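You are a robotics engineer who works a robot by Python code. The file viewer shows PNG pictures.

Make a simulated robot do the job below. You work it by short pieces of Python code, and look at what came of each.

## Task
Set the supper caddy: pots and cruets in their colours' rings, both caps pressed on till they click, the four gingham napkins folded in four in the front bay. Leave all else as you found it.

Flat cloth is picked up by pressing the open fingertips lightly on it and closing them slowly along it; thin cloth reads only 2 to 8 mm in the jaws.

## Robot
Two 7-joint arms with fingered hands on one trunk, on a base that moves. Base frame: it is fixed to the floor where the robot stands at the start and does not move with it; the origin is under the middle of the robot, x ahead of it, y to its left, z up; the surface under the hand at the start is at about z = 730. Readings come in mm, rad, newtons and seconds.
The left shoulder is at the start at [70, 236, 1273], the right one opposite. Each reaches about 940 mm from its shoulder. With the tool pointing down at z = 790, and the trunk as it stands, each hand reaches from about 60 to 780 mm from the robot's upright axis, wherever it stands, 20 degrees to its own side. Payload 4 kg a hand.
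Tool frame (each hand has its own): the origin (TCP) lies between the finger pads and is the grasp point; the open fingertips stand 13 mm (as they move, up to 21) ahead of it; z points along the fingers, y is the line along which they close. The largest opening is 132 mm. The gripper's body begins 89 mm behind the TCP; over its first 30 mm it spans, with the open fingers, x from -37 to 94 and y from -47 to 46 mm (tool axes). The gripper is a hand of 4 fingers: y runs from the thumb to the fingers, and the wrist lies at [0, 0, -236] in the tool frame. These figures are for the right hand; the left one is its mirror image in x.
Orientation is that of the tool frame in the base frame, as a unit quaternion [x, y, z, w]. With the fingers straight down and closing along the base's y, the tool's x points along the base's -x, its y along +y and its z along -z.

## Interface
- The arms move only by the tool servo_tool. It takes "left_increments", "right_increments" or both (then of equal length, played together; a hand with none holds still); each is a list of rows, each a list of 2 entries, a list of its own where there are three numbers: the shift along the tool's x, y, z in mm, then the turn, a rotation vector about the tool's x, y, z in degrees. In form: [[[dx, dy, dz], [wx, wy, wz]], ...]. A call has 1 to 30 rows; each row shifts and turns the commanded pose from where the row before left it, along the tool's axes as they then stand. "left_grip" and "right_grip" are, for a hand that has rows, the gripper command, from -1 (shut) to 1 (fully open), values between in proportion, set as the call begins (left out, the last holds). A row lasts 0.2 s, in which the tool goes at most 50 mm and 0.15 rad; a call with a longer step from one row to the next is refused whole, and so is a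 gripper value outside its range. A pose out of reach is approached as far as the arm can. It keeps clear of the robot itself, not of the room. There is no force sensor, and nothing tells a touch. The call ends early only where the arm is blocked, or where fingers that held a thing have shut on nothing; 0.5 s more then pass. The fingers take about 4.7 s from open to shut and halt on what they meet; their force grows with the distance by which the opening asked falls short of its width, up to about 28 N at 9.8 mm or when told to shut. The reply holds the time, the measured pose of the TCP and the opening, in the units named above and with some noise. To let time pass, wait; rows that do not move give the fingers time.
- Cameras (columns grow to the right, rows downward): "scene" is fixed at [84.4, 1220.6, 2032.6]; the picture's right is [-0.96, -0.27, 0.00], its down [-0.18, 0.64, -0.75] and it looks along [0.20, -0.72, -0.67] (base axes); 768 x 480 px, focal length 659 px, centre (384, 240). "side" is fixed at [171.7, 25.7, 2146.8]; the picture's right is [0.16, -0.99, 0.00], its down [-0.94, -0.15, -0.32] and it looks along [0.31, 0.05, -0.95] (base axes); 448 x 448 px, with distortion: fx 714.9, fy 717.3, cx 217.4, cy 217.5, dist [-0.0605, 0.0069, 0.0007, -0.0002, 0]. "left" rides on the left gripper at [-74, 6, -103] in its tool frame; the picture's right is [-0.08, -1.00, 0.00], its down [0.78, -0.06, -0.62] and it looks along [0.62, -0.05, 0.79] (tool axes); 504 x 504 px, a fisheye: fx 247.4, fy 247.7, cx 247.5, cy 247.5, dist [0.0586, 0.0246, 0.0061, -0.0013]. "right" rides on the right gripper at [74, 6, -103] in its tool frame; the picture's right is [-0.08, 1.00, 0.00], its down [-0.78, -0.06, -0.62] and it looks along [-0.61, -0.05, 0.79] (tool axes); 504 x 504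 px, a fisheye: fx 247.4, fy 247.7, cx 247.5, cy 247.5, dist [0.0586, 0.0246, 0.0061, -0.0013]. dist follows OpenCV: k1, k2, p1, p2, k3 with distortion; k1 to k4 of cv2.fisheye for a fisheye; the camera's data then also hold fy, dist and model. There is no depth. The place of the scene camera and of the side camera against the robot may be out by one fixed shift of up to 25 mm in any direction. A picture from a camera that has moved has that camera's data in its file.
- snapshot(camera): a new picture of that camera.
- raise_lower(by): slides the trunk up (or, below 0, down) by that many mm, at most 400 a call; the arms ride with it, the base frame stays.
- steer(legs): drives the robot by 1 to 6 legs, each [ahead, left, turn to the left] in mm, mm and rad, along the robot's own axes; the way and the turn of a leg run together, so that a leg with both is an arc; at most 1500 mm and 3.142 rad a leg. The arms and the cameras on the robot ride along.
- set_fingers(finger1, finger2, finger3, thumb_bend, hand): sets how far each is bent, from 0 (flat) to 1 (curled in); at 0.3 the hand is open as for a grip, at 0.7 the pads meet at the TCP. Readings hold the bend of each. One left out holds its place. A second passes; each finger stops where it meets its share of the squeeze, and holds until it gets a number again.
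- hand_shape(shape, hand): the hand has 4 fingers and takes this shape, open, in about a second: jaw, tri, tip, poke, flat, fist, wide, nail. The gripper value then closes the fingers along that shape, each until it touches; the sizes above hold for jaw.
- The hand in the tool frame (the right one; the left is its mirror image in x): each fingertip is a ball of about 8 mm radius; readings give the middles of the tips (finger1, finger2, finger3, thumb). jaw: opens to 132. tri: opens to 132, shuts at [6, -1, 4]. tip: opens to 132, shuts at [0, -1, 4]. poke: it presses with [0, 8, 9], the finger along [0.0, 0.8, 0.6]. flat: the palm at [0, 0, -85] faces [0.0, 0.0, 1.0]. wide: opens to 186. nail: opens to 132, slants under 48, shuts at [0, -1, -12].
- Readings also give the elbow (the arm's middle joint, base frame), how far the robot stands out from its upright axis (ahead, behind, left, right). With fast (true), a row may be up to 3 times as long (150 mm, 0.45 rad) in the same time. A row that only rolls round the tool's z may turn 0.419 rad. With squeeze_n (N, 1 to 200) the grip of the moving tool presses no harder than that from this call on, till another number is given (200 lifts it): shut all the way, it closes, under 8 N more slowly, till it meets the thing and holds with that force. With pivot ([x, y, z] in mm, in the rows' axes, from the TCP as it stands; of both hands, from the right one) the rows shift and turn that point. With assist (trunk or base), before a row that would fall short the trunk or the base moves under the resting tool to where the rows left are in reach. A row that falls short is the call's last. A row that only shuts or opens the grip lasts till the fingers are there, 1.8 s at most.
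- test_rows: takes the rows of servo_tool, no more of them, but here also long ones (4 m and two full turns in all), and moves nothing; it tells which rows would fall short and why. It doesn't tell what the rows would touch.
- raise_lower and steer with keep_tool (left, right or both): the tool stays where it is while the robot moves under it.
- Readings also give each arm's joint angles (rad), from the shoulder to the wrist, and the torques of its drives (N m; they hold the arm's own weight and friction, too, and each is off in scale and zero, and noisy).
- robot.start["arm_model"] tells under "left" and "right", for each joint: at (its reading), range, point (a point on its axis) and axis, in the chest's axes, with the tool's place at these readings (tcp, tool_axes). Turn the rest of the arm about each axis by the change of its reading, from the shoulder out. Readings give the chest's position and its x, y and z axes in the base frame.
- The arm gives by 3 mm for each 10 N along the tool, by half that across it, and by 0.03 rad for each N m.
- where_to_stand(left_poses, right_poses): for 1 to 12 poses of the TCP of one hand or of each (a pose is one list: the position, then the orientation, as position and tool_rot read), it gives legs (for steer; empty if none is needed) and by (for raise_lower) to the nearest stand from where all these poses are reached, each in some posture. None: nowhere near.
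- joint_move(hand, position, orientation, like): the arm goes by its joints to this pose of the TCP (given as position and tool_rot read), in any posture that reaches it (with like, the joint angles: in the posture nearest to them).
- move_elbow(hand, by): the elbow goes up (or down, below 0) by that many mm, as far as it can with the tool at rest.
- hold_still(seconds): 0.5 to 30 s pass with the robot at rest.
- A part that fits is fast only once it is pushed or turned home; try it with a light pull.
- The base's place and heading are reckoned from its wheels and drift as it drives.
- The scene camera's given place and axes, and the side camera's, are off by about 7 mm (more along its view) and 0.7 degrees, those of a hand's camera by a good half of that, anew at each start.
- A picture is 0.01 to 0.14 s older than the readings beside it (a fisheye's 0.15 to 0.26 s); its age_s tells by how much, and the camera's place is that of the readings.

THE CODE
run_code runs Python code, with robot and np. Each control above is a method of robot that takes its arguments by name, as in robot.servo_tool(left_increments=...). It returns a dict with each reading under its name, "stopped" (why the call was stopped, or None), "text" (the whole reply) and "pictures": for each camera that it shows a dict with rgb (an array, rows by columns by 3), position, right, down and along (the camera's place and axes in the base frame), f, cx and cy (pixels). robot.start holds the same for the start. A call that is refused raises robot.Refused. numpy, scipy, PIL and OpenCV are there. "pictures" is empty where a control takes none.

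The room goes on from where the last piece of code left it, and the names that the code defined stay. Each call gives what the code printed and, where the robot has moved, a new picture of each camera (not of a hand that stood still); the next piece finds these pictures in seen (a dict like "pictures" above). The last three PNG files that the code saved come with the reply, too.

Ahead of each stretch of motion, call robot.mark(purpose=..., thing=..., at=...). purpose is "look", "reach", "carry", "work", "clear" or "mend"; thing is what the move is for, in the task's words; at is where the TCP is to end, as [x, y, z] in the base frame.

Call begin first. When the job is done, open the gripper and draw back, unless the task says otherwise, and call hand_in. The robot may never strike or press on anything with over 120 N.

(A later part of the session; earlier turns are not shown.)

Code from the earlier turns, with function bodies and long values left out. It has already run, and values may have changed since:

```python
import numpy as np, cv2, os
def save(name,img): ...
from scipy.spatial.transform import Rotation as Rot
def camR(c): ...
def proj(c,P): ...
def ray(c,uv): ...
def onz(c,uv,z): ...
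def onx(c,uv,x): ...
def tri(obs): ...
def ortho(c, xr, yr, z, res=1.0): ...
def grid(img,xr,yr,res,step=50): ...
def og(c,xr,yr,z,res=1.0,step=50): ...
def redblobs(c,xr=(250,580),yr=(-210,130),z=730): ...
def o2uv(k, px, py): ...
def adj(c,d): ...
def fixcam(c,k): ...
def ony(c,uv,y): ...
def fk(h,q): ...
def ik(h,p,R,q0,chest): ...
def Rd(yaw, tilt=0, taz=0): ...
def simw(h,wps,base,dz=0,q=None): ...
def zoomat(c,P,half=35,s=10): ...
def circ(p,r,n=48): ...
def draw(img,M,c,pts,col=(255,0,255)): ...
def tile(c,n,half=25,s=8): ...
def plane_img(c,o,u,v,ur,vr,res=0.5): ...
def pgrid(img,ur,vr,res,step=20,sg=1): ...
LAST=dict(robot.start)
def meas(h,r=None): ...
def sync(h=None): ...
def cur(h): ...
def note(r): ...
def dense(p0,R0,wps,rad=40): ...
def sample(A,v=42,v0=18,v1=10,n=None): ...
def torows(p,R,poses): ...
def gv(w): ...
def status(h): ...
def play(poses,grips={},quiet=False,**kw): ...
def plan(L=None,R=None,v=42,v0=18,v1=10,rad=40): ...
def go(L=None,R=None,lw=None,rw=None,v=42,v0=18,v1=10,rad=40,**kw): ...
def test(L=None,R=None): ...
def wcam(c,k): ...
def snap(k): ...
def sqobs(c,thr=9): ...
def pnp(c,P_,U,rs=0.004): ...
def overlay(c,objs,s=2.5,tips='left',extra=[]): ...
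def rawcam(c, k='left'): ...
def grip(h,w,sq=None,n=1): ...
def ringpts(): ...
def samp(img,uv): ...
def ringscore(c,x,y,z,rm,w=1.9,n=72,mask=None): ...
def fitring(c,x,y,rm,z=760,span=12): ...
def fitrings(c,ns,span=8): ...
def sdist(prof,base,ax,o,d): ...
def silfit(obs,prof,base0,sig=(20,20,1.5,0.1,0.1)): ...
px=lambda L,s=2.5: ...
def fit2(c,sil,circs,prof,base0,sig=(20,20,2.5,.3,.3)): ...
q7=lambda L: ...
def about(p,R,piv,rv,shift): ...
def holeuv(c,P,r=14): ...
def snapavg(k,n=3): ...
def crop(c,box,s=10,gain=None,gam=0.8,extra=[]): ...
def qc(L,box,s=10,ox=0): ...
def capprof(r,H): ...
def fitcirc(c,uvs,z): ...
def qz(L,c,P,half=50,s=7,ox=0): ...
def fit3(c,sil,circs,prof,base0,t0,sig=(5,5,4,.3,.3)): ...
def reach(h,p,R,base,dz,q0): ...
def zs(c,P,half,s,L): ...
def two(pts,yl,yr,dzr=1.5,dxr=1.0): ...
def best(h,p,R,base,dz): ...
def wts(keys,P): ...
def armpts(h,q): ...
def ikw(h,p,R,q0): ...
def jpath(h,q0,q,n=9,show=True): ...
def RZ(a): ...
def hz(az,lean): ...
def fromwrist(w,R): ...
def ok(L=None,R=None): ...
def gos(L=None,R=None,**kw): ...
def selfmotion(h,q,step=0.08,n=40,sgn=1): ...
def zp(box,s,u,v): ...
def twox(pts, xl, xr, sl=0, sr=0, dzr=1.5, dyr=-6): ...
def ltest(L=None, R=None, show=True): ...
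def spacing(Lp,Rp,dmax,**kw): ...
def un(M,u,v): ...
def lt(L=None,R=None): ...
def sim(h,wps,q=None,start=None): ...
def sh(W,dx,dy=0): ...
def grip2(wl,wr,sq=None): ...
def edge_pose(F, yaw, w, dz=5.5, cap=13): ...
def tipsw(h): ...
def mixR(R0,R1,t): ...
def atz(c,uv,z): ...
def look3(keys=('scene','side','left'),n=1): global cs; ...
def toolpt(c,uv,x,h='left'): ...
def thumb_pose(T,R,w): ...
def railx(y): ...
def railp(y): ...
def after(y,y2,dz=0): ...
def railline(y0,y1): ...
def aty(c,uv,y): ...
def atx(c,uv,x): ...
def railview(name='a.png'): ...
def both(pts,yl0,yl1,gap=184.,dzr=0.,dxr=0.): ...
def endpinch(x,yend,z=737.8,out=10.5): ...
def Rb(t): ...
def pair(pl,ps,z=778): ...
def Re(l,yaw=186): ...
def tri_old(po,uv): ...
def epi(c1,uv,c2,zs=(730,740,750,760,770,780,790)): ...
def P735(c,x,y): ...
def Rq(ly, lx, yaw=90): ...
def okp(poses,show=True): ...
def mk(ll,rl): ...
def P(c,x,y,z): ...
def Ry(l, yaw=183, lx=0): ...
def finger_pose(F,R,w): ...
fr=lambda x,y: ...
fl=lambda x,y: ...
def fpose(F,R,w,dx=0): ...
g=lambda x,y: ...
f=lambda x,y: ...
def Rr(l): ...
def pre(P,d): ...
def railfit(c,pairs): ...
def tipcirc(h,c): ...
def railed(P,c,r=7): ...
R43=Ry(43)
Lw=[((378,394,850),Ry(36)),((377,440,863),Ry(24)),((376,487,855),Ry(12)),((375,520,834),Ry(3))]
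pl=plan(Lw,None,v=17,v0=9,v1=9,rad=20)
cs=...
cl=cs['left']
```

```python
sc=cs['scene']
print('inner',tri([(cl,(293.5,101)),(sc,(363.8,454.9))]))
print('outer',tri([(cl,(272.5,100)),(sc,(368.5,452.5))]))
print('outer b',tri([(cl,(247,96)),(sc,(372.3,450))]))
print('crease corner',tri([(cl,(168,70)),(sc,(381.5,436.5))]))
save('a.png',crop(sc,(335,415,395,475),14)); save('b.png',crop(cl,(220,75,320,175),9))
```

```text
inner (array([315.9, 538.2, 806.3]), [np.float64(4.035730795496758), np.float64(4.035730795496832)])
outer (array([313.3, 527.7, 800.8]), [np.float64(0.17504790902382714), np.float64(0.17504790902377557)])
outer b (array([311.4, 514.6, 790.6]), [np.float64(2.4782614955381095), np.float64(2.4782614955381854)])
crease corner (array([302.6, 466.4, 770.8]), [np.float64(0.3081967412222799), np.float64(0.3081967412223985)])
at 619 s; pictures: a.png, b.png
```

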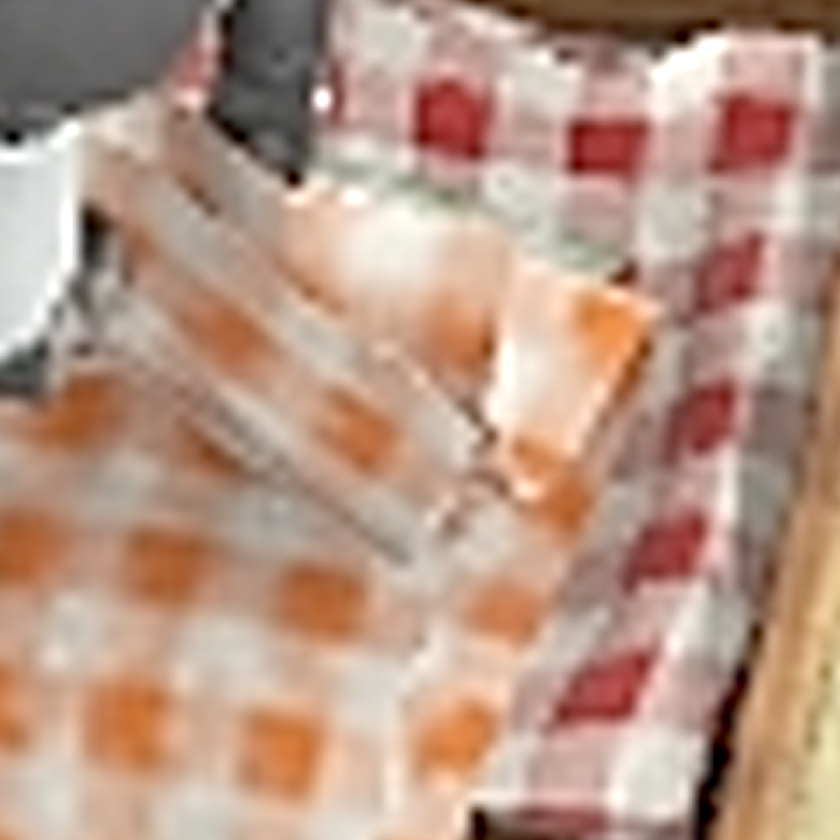

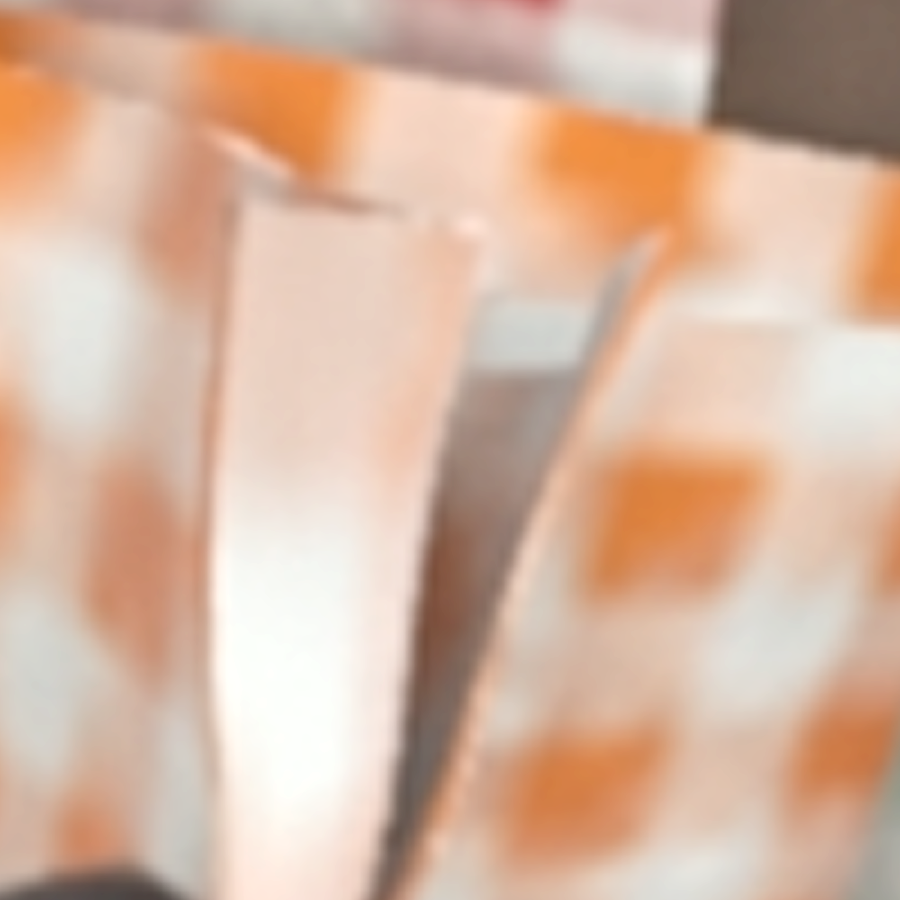

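```python
Lw=[((375,538,818),Ry(-3)),((375,548,801),Ry(-9)),((375,551,789),Ry(-14))]
pl=plan(Lw,None,v=10,v0=8,v1=6,rad=10)
if okp(pl):
    robot.mark(purpose='work',thing='orange napkin',at=[375,551,789])
    play(pl); tipsw('left')
    cs=look3(('left','scene'),3); cl=cs['left']
    save('a.png',crop(cl,(40,40,380,330),3.3))
    save('c.png',og(cl,(270,440),(400,620),775,0.25,10))
```

```text
left at [374.2 550.4 789.3] off cmd [-0.8 -0.6  0.3] ang 0.4 w 12.4 bend [0.68, 0.66, 0.68, 0.74] q [1.26, 1.25, -2.13, 1.87, -0.63, -0.11, 0.54] elb [218.0, 765.0, 1296.0] t 622.2
tool [-0.1 15.1  5.5] [ 0.6 -2.4 -0.8] world F [375.  534.4 787.7] T [374.7 553.  789.5]
at 622 s; pictures: scene, left, side, a.png, c.png
```

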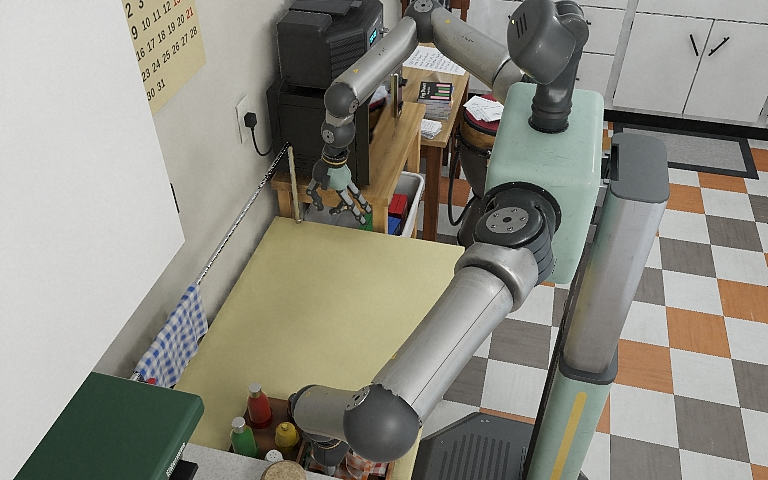

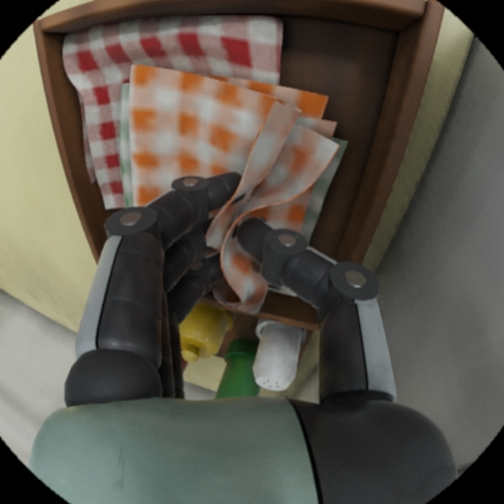

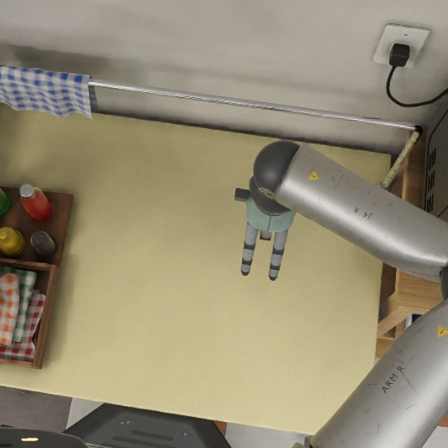

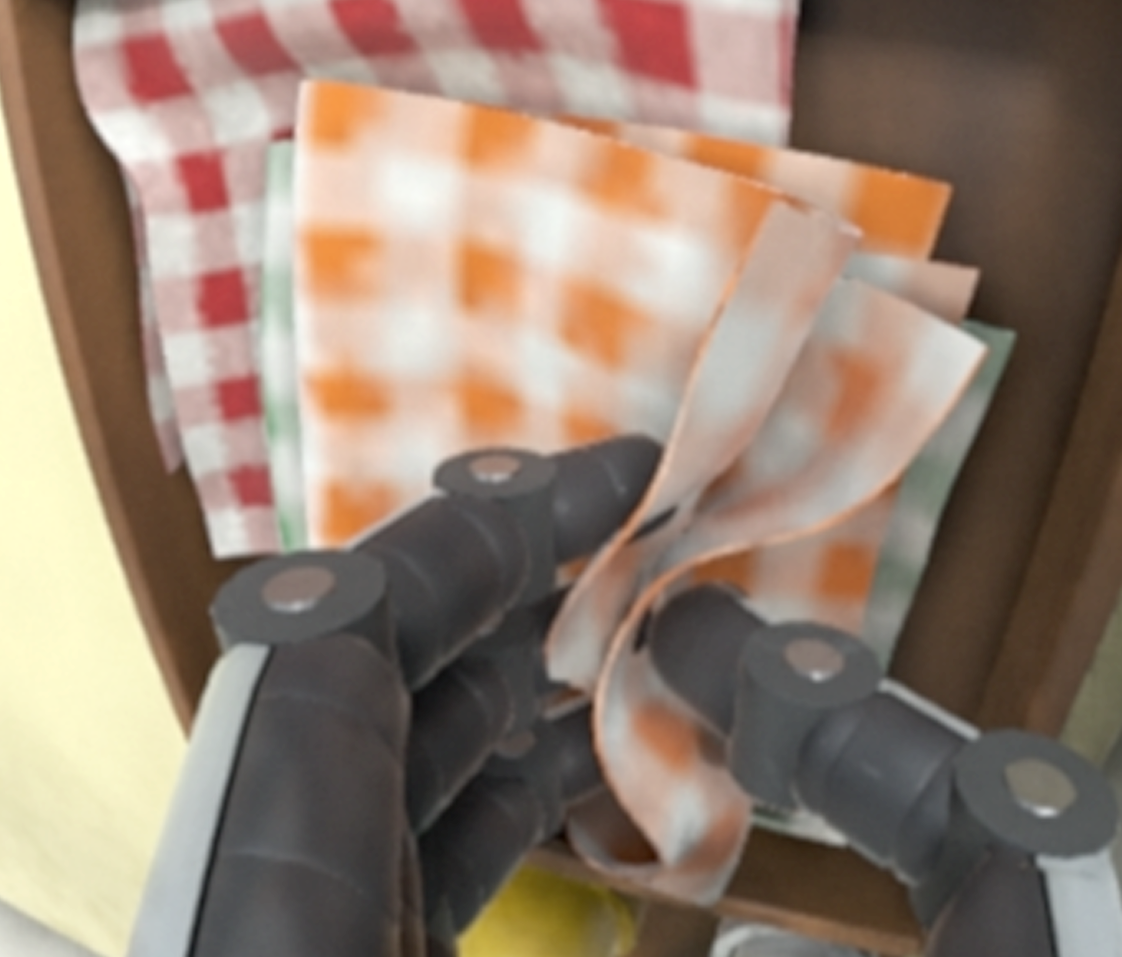

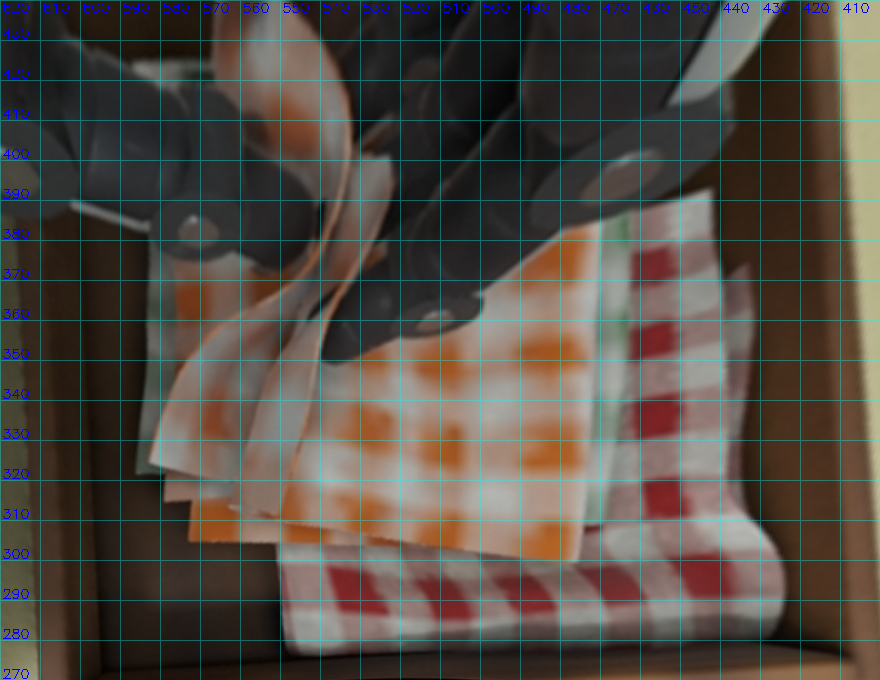

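```python
robot.mark(purpose='clear',thing='orange napkin',at=[375,560,850])
grip('left',24)
Lw=[((375,560,794),Ry(-10)),((375,572,802),Ry(-5)),((376,574,820),Ry(0)),((378,560,860),Ry(5))]
pl=plan(Lw,None,v=13,v0=7,v1=12,rad=10)
if okp(pl):
    play(pl); tipsw('left')
    cs=look3(('left','scene'),3); cl=cs['left']
    save('a.png',crop(cl,(80,40,380,330),3.6))
    save('c.png',og(cl,(270,460),(400,620),778,0.25,10))
```

```text
left grip -> 24.8 [0.63, 0.63, 0.63, 0.62] None t 623.0
left at [377.6 559.6 860.9] off cmd [-0.4 -0.4  0.9] ang 0.4 w 24.0 bend [0.63, 0.63, 0.63, 0.62] q [1.46, 1.16, -2.11, 2.1, -1.09, -0.39, 0.93] elb [254.0, 752.0, 1319.0] t 625.5
tool [ 0.3 20.2  4.7] [  0.2 -21.6   3. ] world F [378.9 539.9 854.6] T [376.7 581.4 859.7]
at 626 s; pictures: scene, left, side, a.png, c.png
```

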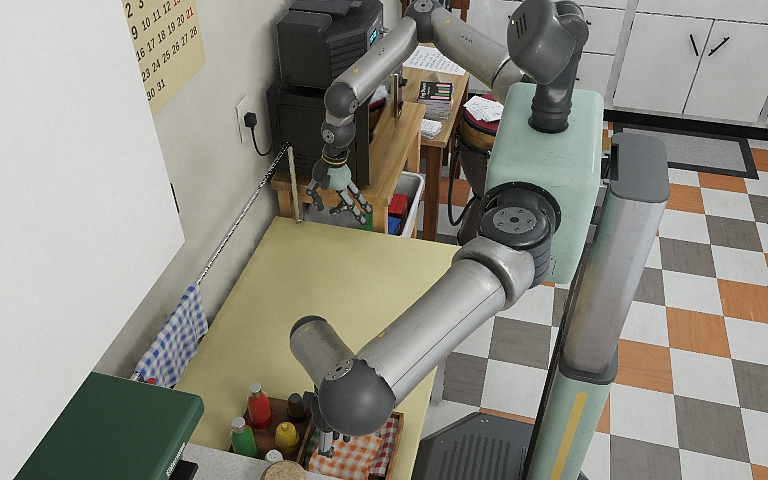

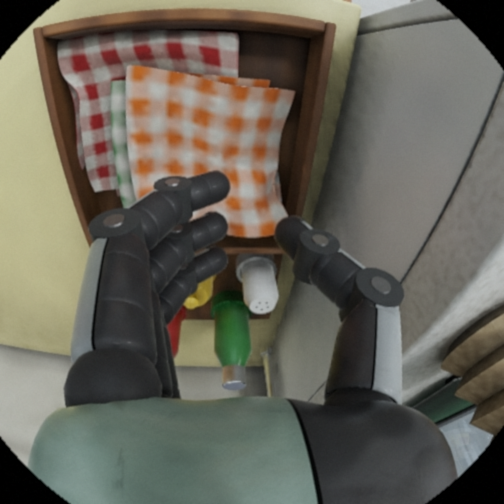

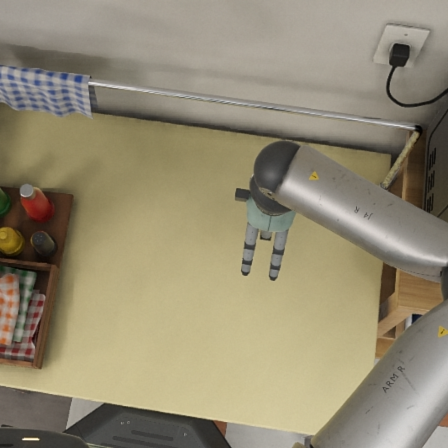

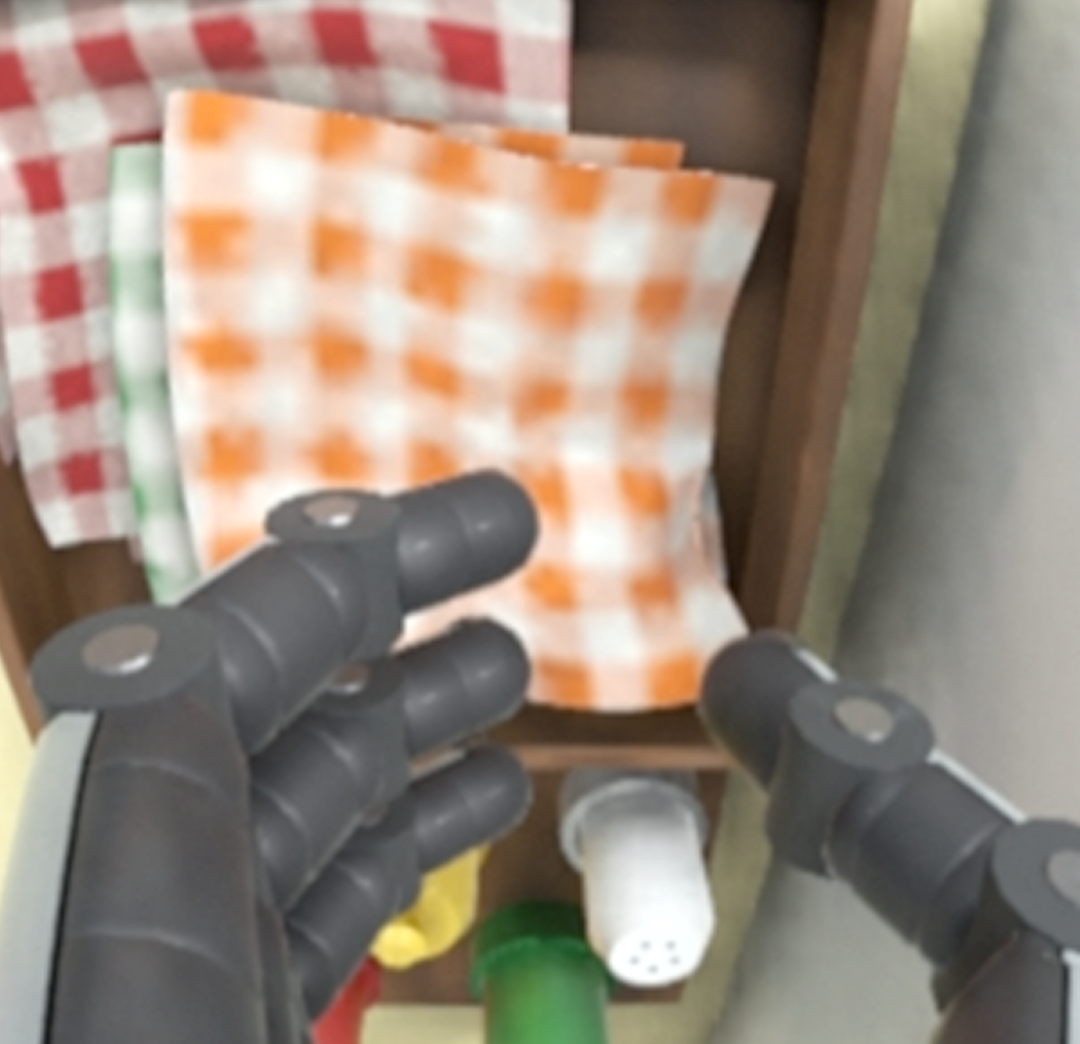

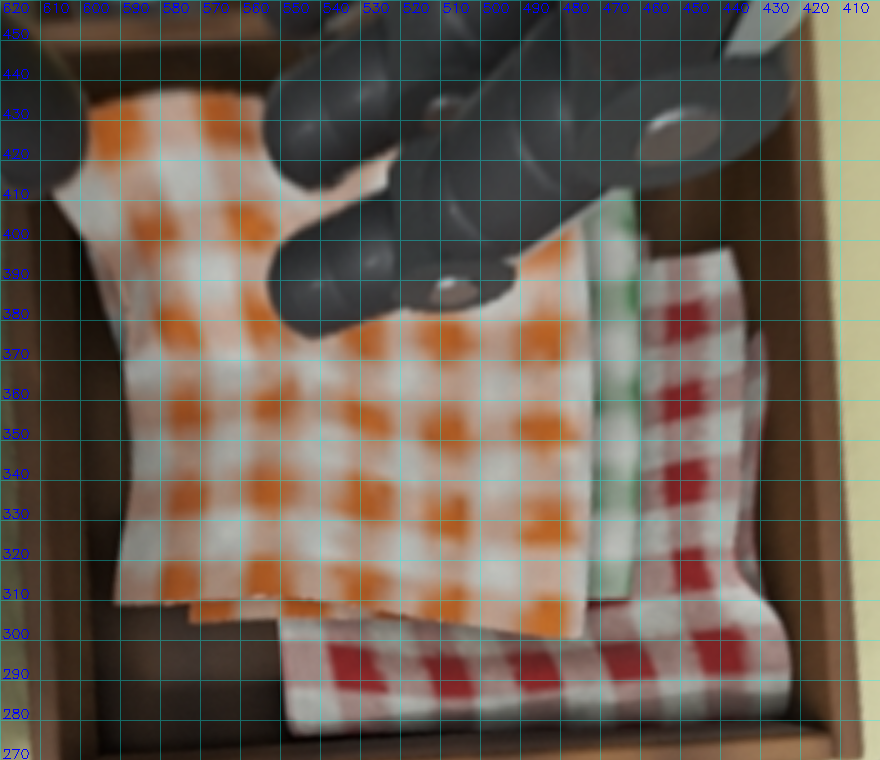

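```python
cs=look3(('scene','side','right'),4)
save('a.png',crop(cs['scene'],(125,275,225,400),8))
save('b.png',crop(cs['side'],(0,50,120,130),9))
print(atz(cs['side'],(90,79),1026),atz(cs['scene'],(194,285),1026),atz(cs['scene'],(138,373),1026))
for by in (210,270):
  BASE=[24.2,by,0.23]
  print('base',by)
  for ly in (20,30,40):
    sim('right',[((620,250,1060),Rq(ly/2,-15)),((755,390,1022),Rq(ly,-24))])
BASE=[24.2,210.2,0.23]
sim('left',[((450,520,960),Rq(10,-5,130)),((620,540,1070),Rq(18,-18)),((753,573,1022),Rq(20,-24))])
```

```text
[ 752.9  362.8 1026. ] [ 747.7  370.6 1026. ] [ 739.1  610.8 1026. ]
base 210
[620, 250, 1060] err 0 [1.81, 0.18, -1.9, 1.54, -1.07, 0.02, -0.18] elb [434, -57, 1426] wr [538, 196, 1359]
[755, 390, 1022] err 0 [1.59, -0.29, -2.04, 0.64, -0.76, 0.19, -0.43] elb [419, 101, 1347] wr [617, 293, 1287]
[620, 250, 1060] err 0 [1.78, 0.26, -1.88, 1.59, -1.0, 0.0, -0.2] elb [432, -83, 1418] wr [539, 169, 1353]
[755, 390, 1022] err 0 [1.55, -0.12, -1.94, 0.83, -0.61, 0.13, -0.46] elb [435, 45, 1337] wr [624, 242, 1267]
[620, 250, 1060] err 0 [1.76, 0.33, -1.87, 1.64, -0.92, -0.01, -0.23] elb [429, -108, 1408] wr [541, 143, 1345]
[755, 390, 1022] err 0 [1.48, 0.0, -1.88, 0.92, -0.45, 0.14, -0.51] elb [439, 5, 1315] wr [628, 199, 1237]
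base 270
[620, 250, 1060] err 0 [1.82, 0.34, -1.92, 1.66, -1.05, 0.01, -0.23] elb [424, -52, 1429] wr [538, 196, 1359]
[755, 390, 1022] err 0 [1.62, -0.07, -1.98, 0.92, -0.76, 0.08, -0.45] elb [439, 88, 1360] wr [624, 289, 1290]
[620, 250, 1060] err 0 [1.8, 0.41, -1.91, 1.7, -0.98, 0.0, -0.27] elb [418, -76, 1420] wr [539, 169, 1353]
[755, 390, 1022] err 0 [1.57, 0.07, -1.92, 1.03, -0.6, 0.08, -0.49] elb [443, 41, 1343] wr [627, 240, 1268]
[620, 250, 1060] err 0 [1.78, 0.48, -1.9, 1.73, -0.9, 0.01, -0.3] elb [411, -99, 1410] wr [540, 144, 1345]
[755, 390, 1022] err 0 [1.5, 0.17, -1.87, 1.08, -0.45, 0.12, -0.55] elb [440, 6, 1319] wr [629, 199, 1238]
[450, 520, 960] err 0 [1.7, 0.93, -2.05, 2.14, -1.35, -0.27, 0.32] elb [322, 708, 1370] wr [443, 474, 1269]
[620, 540, 1070] err 0 [1.9, 0.73, -2.04, 1.78, -1.39, -0.24, -0.56] elb [358, 658, 1431] wr [540, 454, 1360]
[753, 573, 1022] err 0 [1.74, 0.54, -2.11, 1.23, -1.09, -0.25, -0.87] elb [401, 603, 1391] wr [639, 482, 1299]
at 626 s; pictures: a.png, b.png
```

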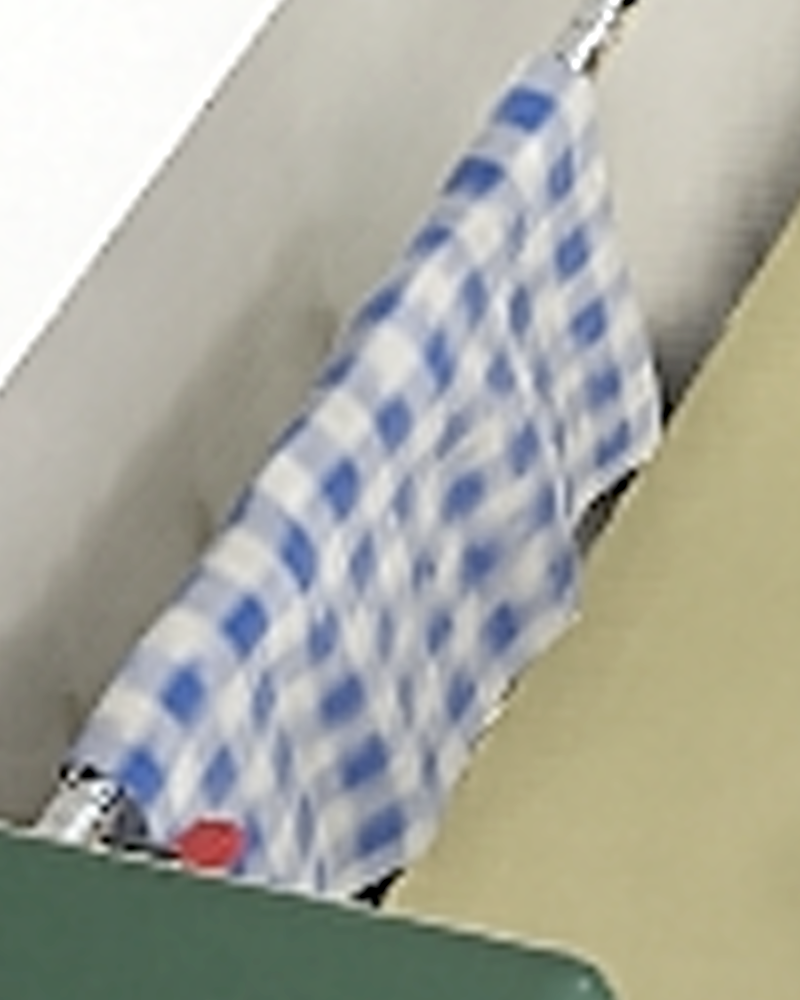

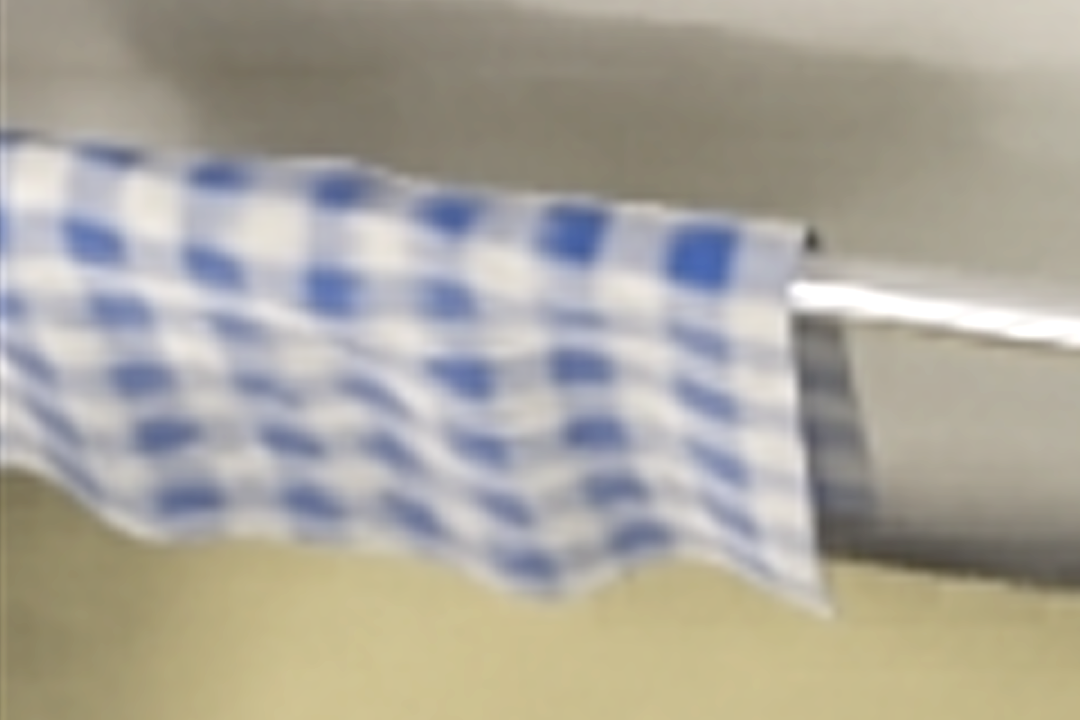

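```python
def Rr(ly,t): return Rot.from_euler('y',-t,degrees=True).as_matrix()@Rot.from_euler('x',ly,degrees=True).as_matrix()@Rd(90)
print(Rr(25,24).round(2))
print([aty(cs['scene'],(151,380.5),y).round().tolist() for y in (620,650,680,720,760)])
RBL=Rr(18,24); RBR=Rr(26,24)
BL=np.array([753,573,1018.]); BR=np.array([759,389,1020.])
def preR(P,R,d): 
    u=np.array([-np.sin(np.radians(24)),0,np.cos(np.radians(24))]); return P-R[:,2]*4.5+u*d
Lw=[((420,535,930),Ry(8,165)),((520,510,1030),Rq(14,-10,105))]
Rw=[((600,150,1040),Rr(10,12)),((630,270,1070),Rr(20,18))]
ltest(Lw+[(preR(BL,RBL,62),RBL),(preR(BL,RBL,0),RBL)],Rw+[(preR(BR,RBR,62),RBR),(preR(BR,RBR,0),RBR)])
pl=plan(Lw,Rw,v=36,v0=16,v1=16)
if okp(pl):
    robot.mark(purpose='reach',thing='blue napkin',at=preR(BL,RBL,62).round().tolist())
    play(pl,{'right':gv(46)})
    note(robot.hand_shape(shape='tip',hand='left'))
    cs=look3(('left','right','scene'),3)
    save('a.png',cv2.resize(cs['left']['rgb'],None,fx=2,fy=2,interpolation=cv2.INTER_CUBIC))
    save('b.png',cv2.resize(cs['right']['rgb'],None,fx=2,fy=2,interpolation=cv2.INTER_CUBIC))
```

```text
[[ 0.2 -0.9  0.4]
 [-0.9  0.   0.4]
 [-0.4 -0.4 -0.8]]
[[706.0, 620.0, 1026.0], [676.0, 650.0, 1076.0], [645.0, 680.0, 1126.0], [604.0, 720.0, 1192.0], [564.0, 760.0, 1258.0]]
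every row is in reach
left at [ 520.2  509.5 1029.5] off cmd [ 0.2 -0.5 -0.5] ang 0.4 w 24.0 bend [0.63, 0.63, 0.63, 0.62] q [2.0, 0.77, -2.21, 2.08, -1.31, -0.13, -0.08] elb [344.0, 668.0, 1447.0] t 629.3
right at [ 629.1  269.4 1070. ] off cmd [-0.9 -0.6  0. ] ang 0.1 w 45.2 bend [0.0, 0.56, 0.01, 0.57] q [1.78, 0.26, -1.86, 1.62, -0.92, -0.04, -0.24] elb [432.0, -89.0, 1414.0] t 629.3
at 630 s; pictures: scene, right, left, side, a.png, b.png
```

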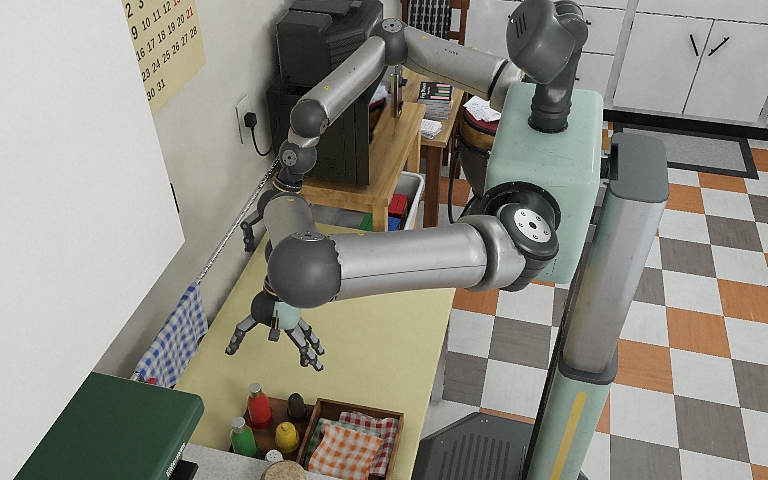

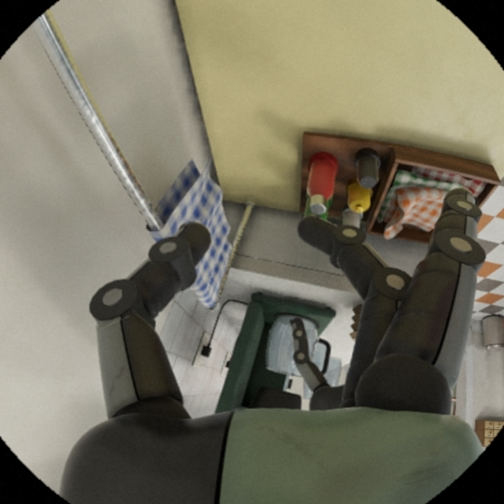

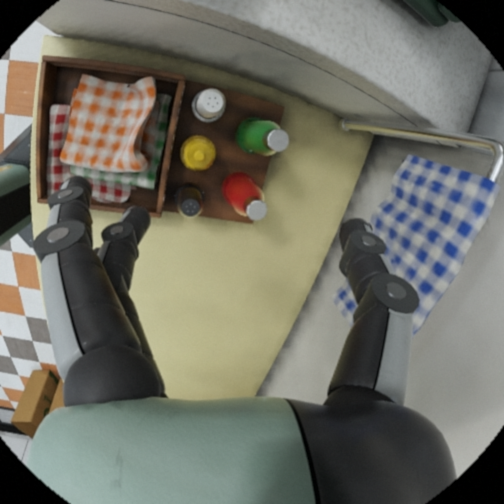

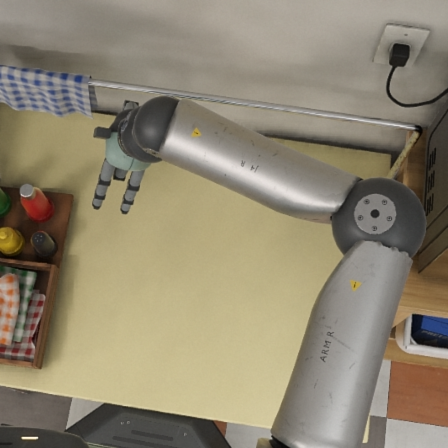

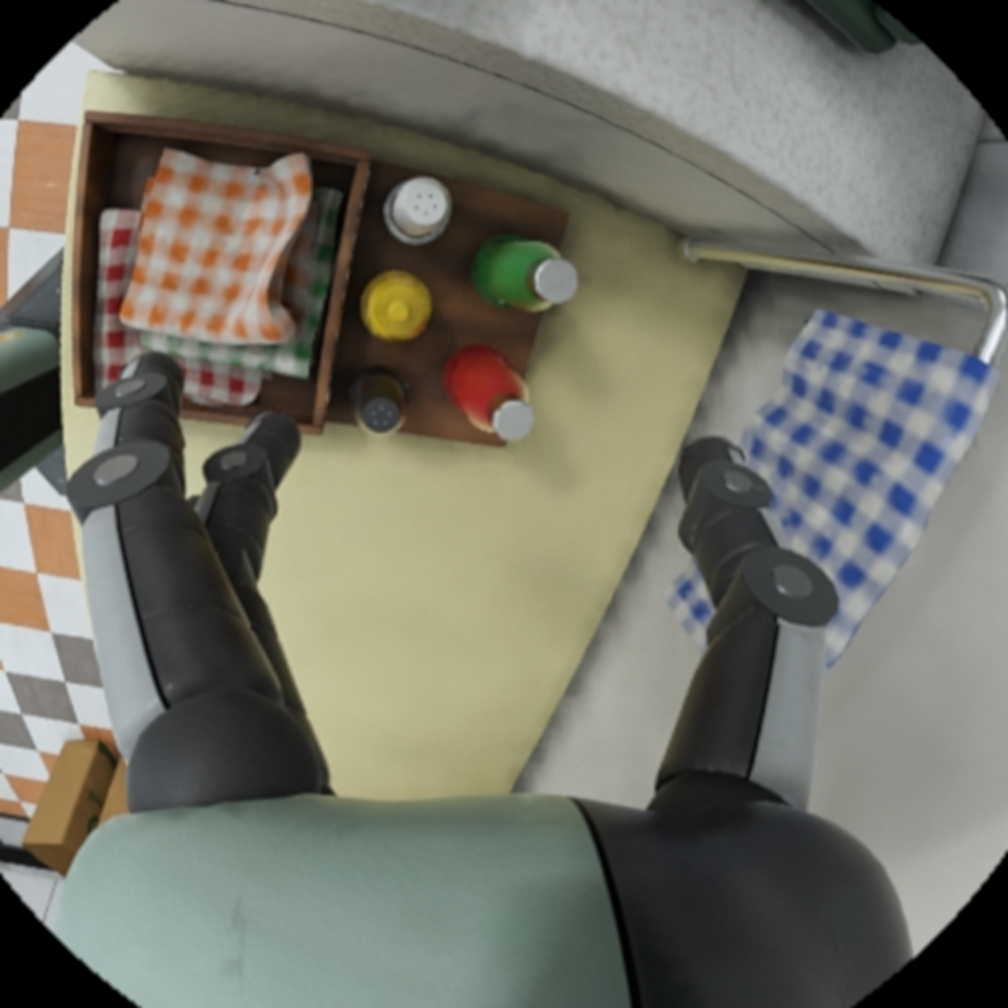

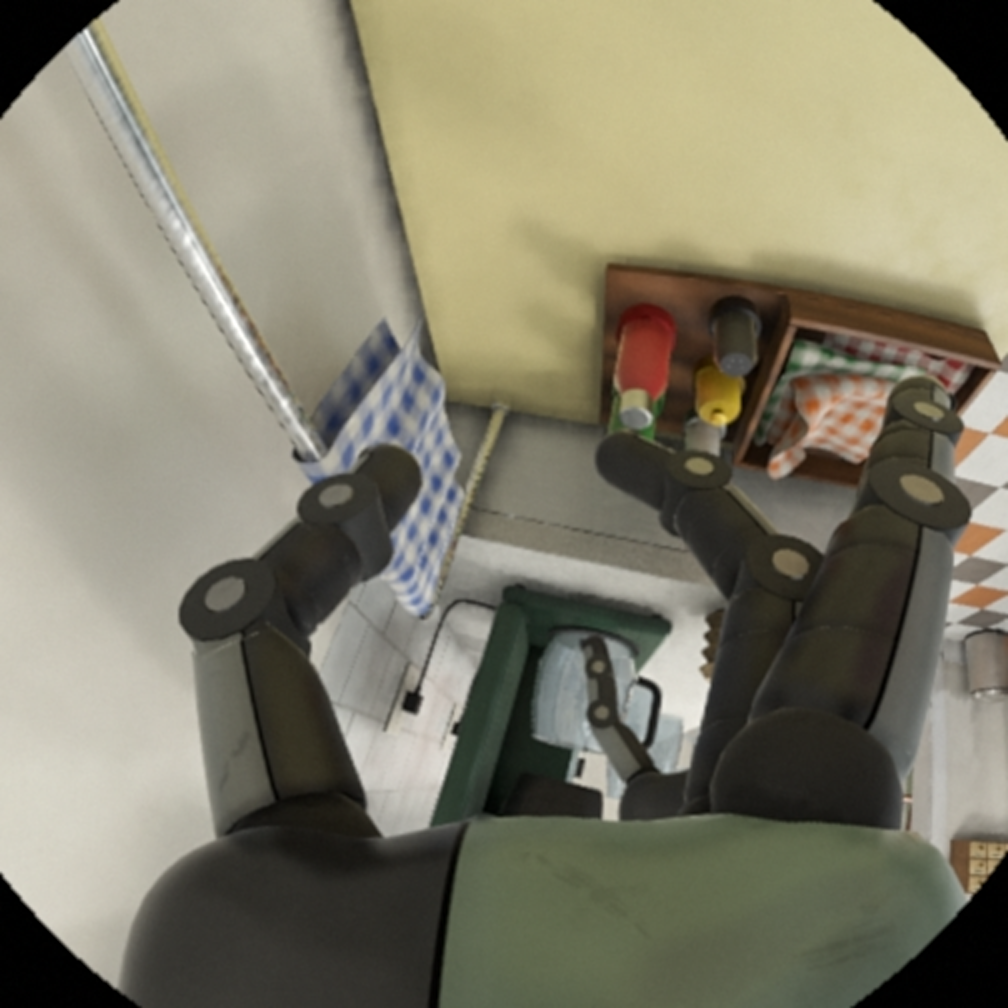

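```python
cl,cr,sc=cs['left'],cs['right'],cs['scene']
print('machine foot',atz(cr,(257,296),908),atz(cr,(334,312),908),atz(cl,(440,26),908))
print('left end',tri([(cl,(490,179)),(sc,(138,373))]),'right end',tri([(cr,(150,230)),(sc,(194,285))]))
print('right corners',tri([(cr,(210,160)),(snapavg('side',1),(92.5,118.5))]),atx(cr,(193,160),760))
save('a.png',og(cl,(260,470),(400,620),780,0.25,10))
save('b.png',crop(cr,(135,145,245,315),6))
```

```text
machine foot [690.1 802.8 908. ] [479.5 788.9 908. ] [715.2 783.5 908. ]
left end (array([ 740.6,  609.9, 1019.6]), [np.float64(3.0219501390828616), np.float64(3.021950139082708)]) right end (array([ 755.7,  363.8, 1022.4]), [np.float64(4.854534955350783), np.float64(4.854534955350848)])
right corners (array([745.4, 379.1, 884.6]), [np.float64(2.538026763588273), np.float64(2.5380267635880727)]) [760.  362.3 908. ]
at 630 s; pictures: a.png, b.png
```

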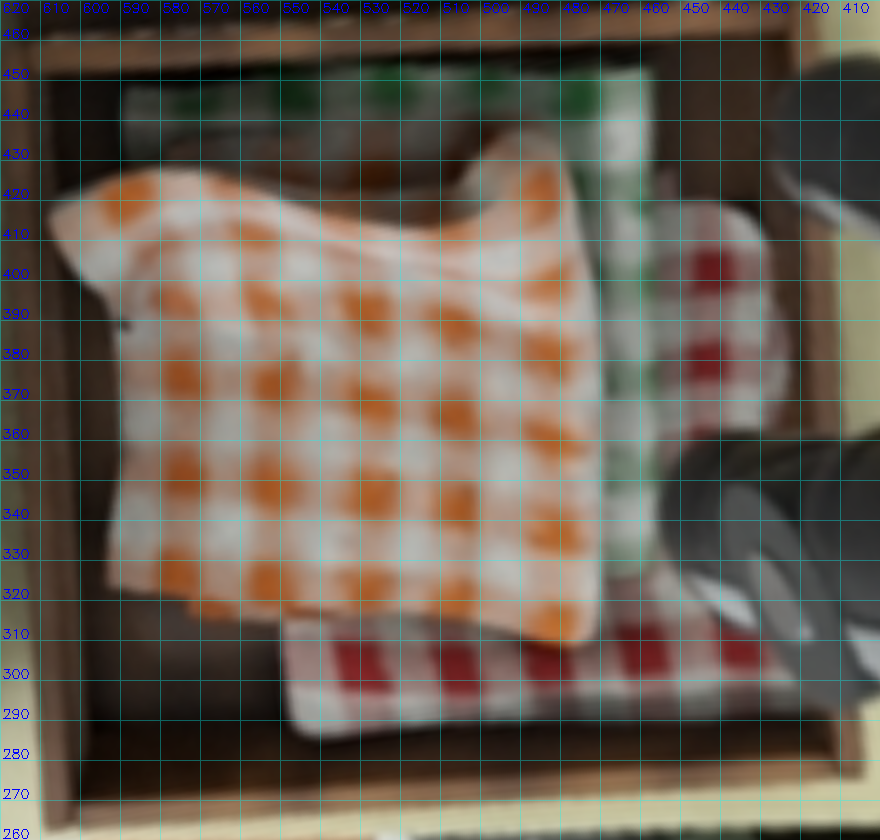

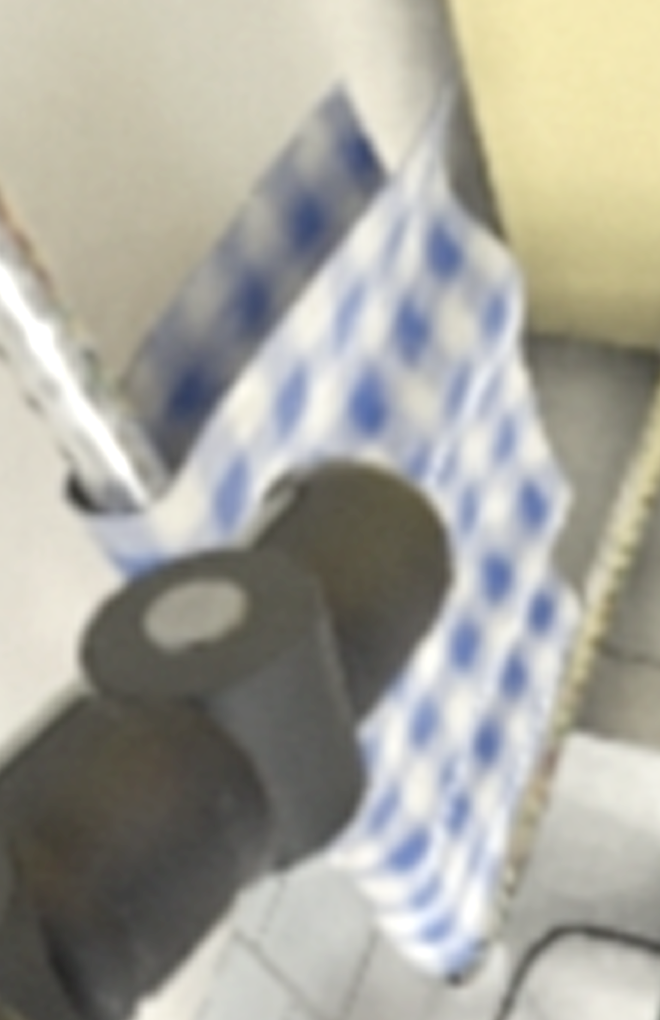

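```python
BL=np.array([747,576,1017.]); BR=np.array([755,391,1020.])
Lw=[((630,548,1078),Rr(17,18)),(preR(BL,RBL,58),RBL)]
Rw=[((685,335,1082),Rr(23,22)),(preR(BR,RBR,58),RBR)]
pl=plan(Lw,Rw,v=24,v0=12,v1=8)
print(len(pl['left']))
if okp(pl):
    robot.mark(purpose='reach',thing='blue napkin',at=preR(BL,RBL,58).round().tolist())
    play(pl,{'left':gv(44),'right':gv(44)})
    cs=look3(('left','right'),3)
    print(LAST['left_gripper_width'])
    save('a.png',np.hstack([crop(cs['left'],(170,90,350,330),4.3,extra=tipcirc('left',cs['left'])+railed(BL,cs['left'])),crop(cs['right'],(160,90,340,330),4.3,extra=tipcirc('right',cs['right'])+railed(BR,cs['right']))]))
```

```text
11
left at [ 721.7  573.8 1073.8] off cmd [ 0.  -0.8 -0.1] ang 0.1 w 44.0 bend [0.0, 0.57, 0.02, 0.56] q [1.94, 0.65, -2.19, 1.47, -1.15, -0.19, -0.71] elb [373.0, 634.0, 1440.0] t 633.1
right at [ 729.8  388.6 1077.3] off cmd [ 0.  -0.4  0.6] ang 0.3 w 43.6 bend [0.0, 0.56, 0.01, 0.57] q [1.69, -0.09, -1.87, 1.0, -0.77, 0.09, -0.46] elb [436.0, 33.0, 1383.0] t 633.1
44.0
at 633 s; pictures: scene, right, left, side, a.png
```

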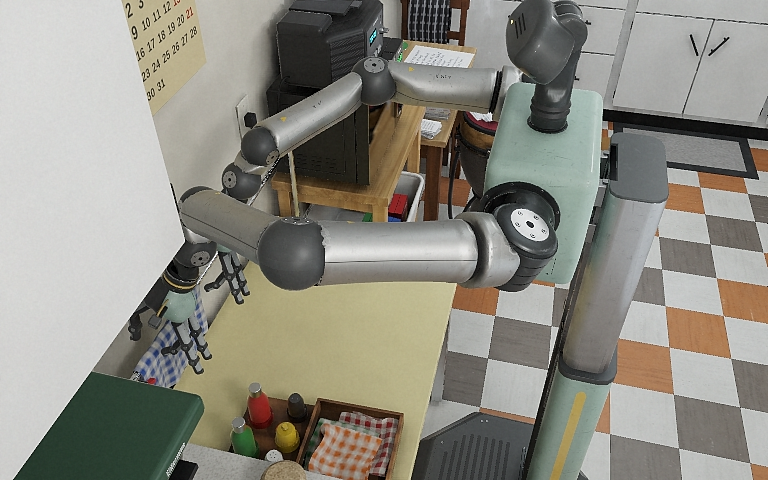

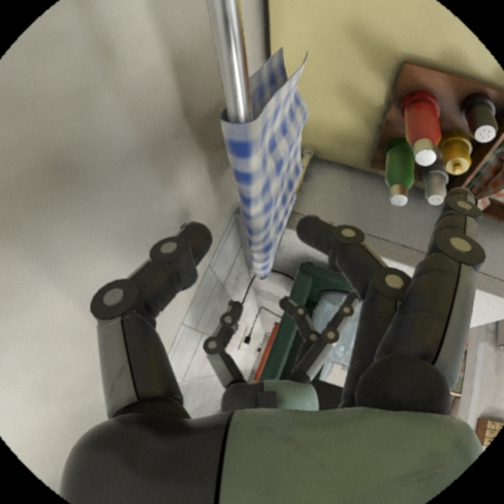

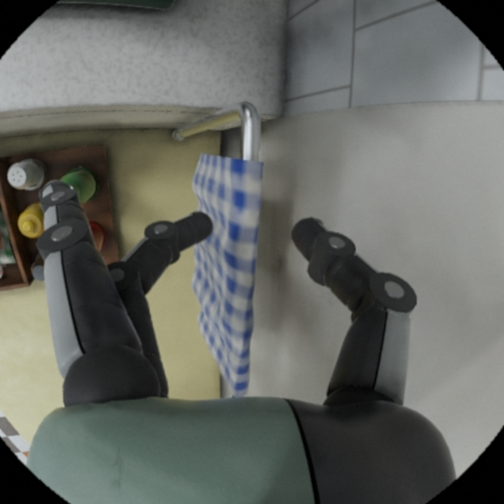

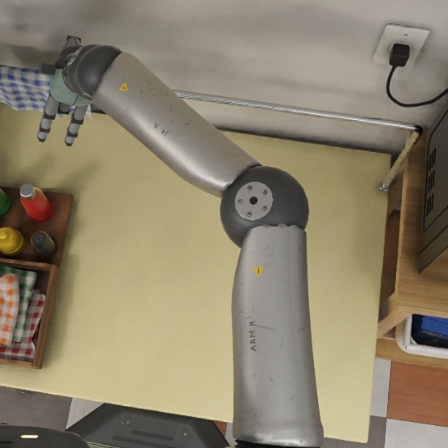

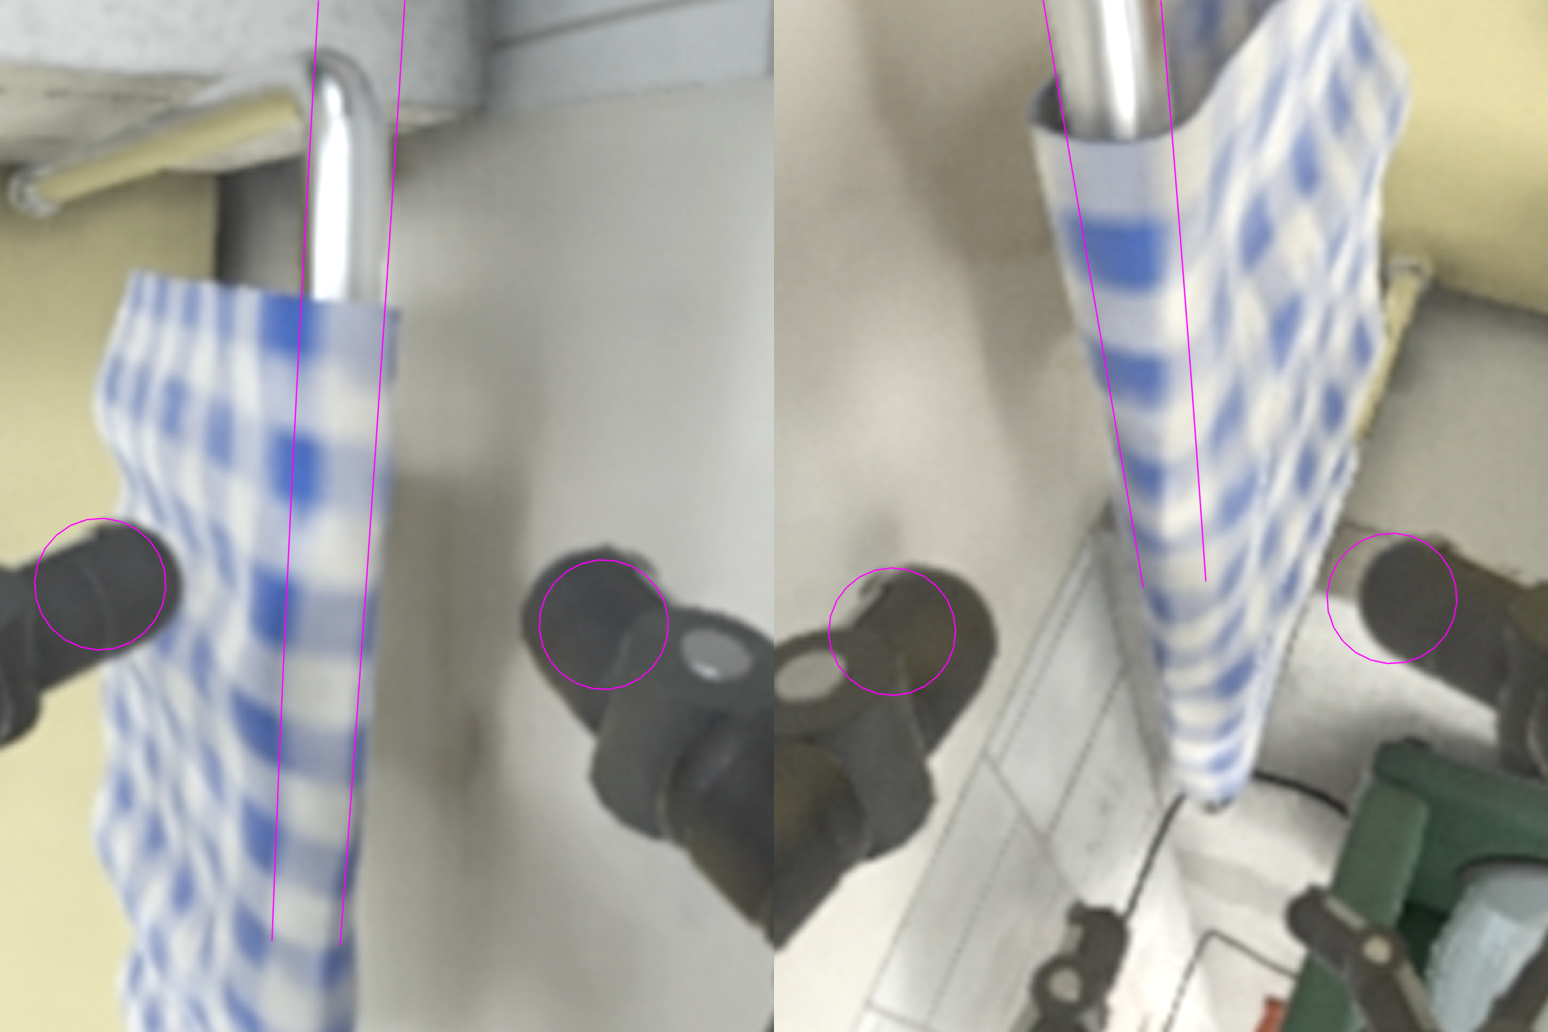

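```python
print(tri([(cs['right'],(250.9,121.9)),(cr,(160,230.8))]))
save('a.png',np.hstack([crop(cl,(440,140,504,220),10),crop(cs['left'],(210,120,274,200),10)]))
print('L end',atz(cs['left'],(170+320/4.3,90+299/4.3),1024),'R end',atz(cs['right'],(160+(1115-774)/4.3,90+143/4.3),1028))
```

```text
(array([ 745.7,  359.7, 1025.2]), [np.float64(0.9508202297378963), np.float64(0.9508202297379375)])
L end [ 739.2  610.7 1024. ] R end [ 752.  359. 1028.]
at 633 s; pictures: a.png
```

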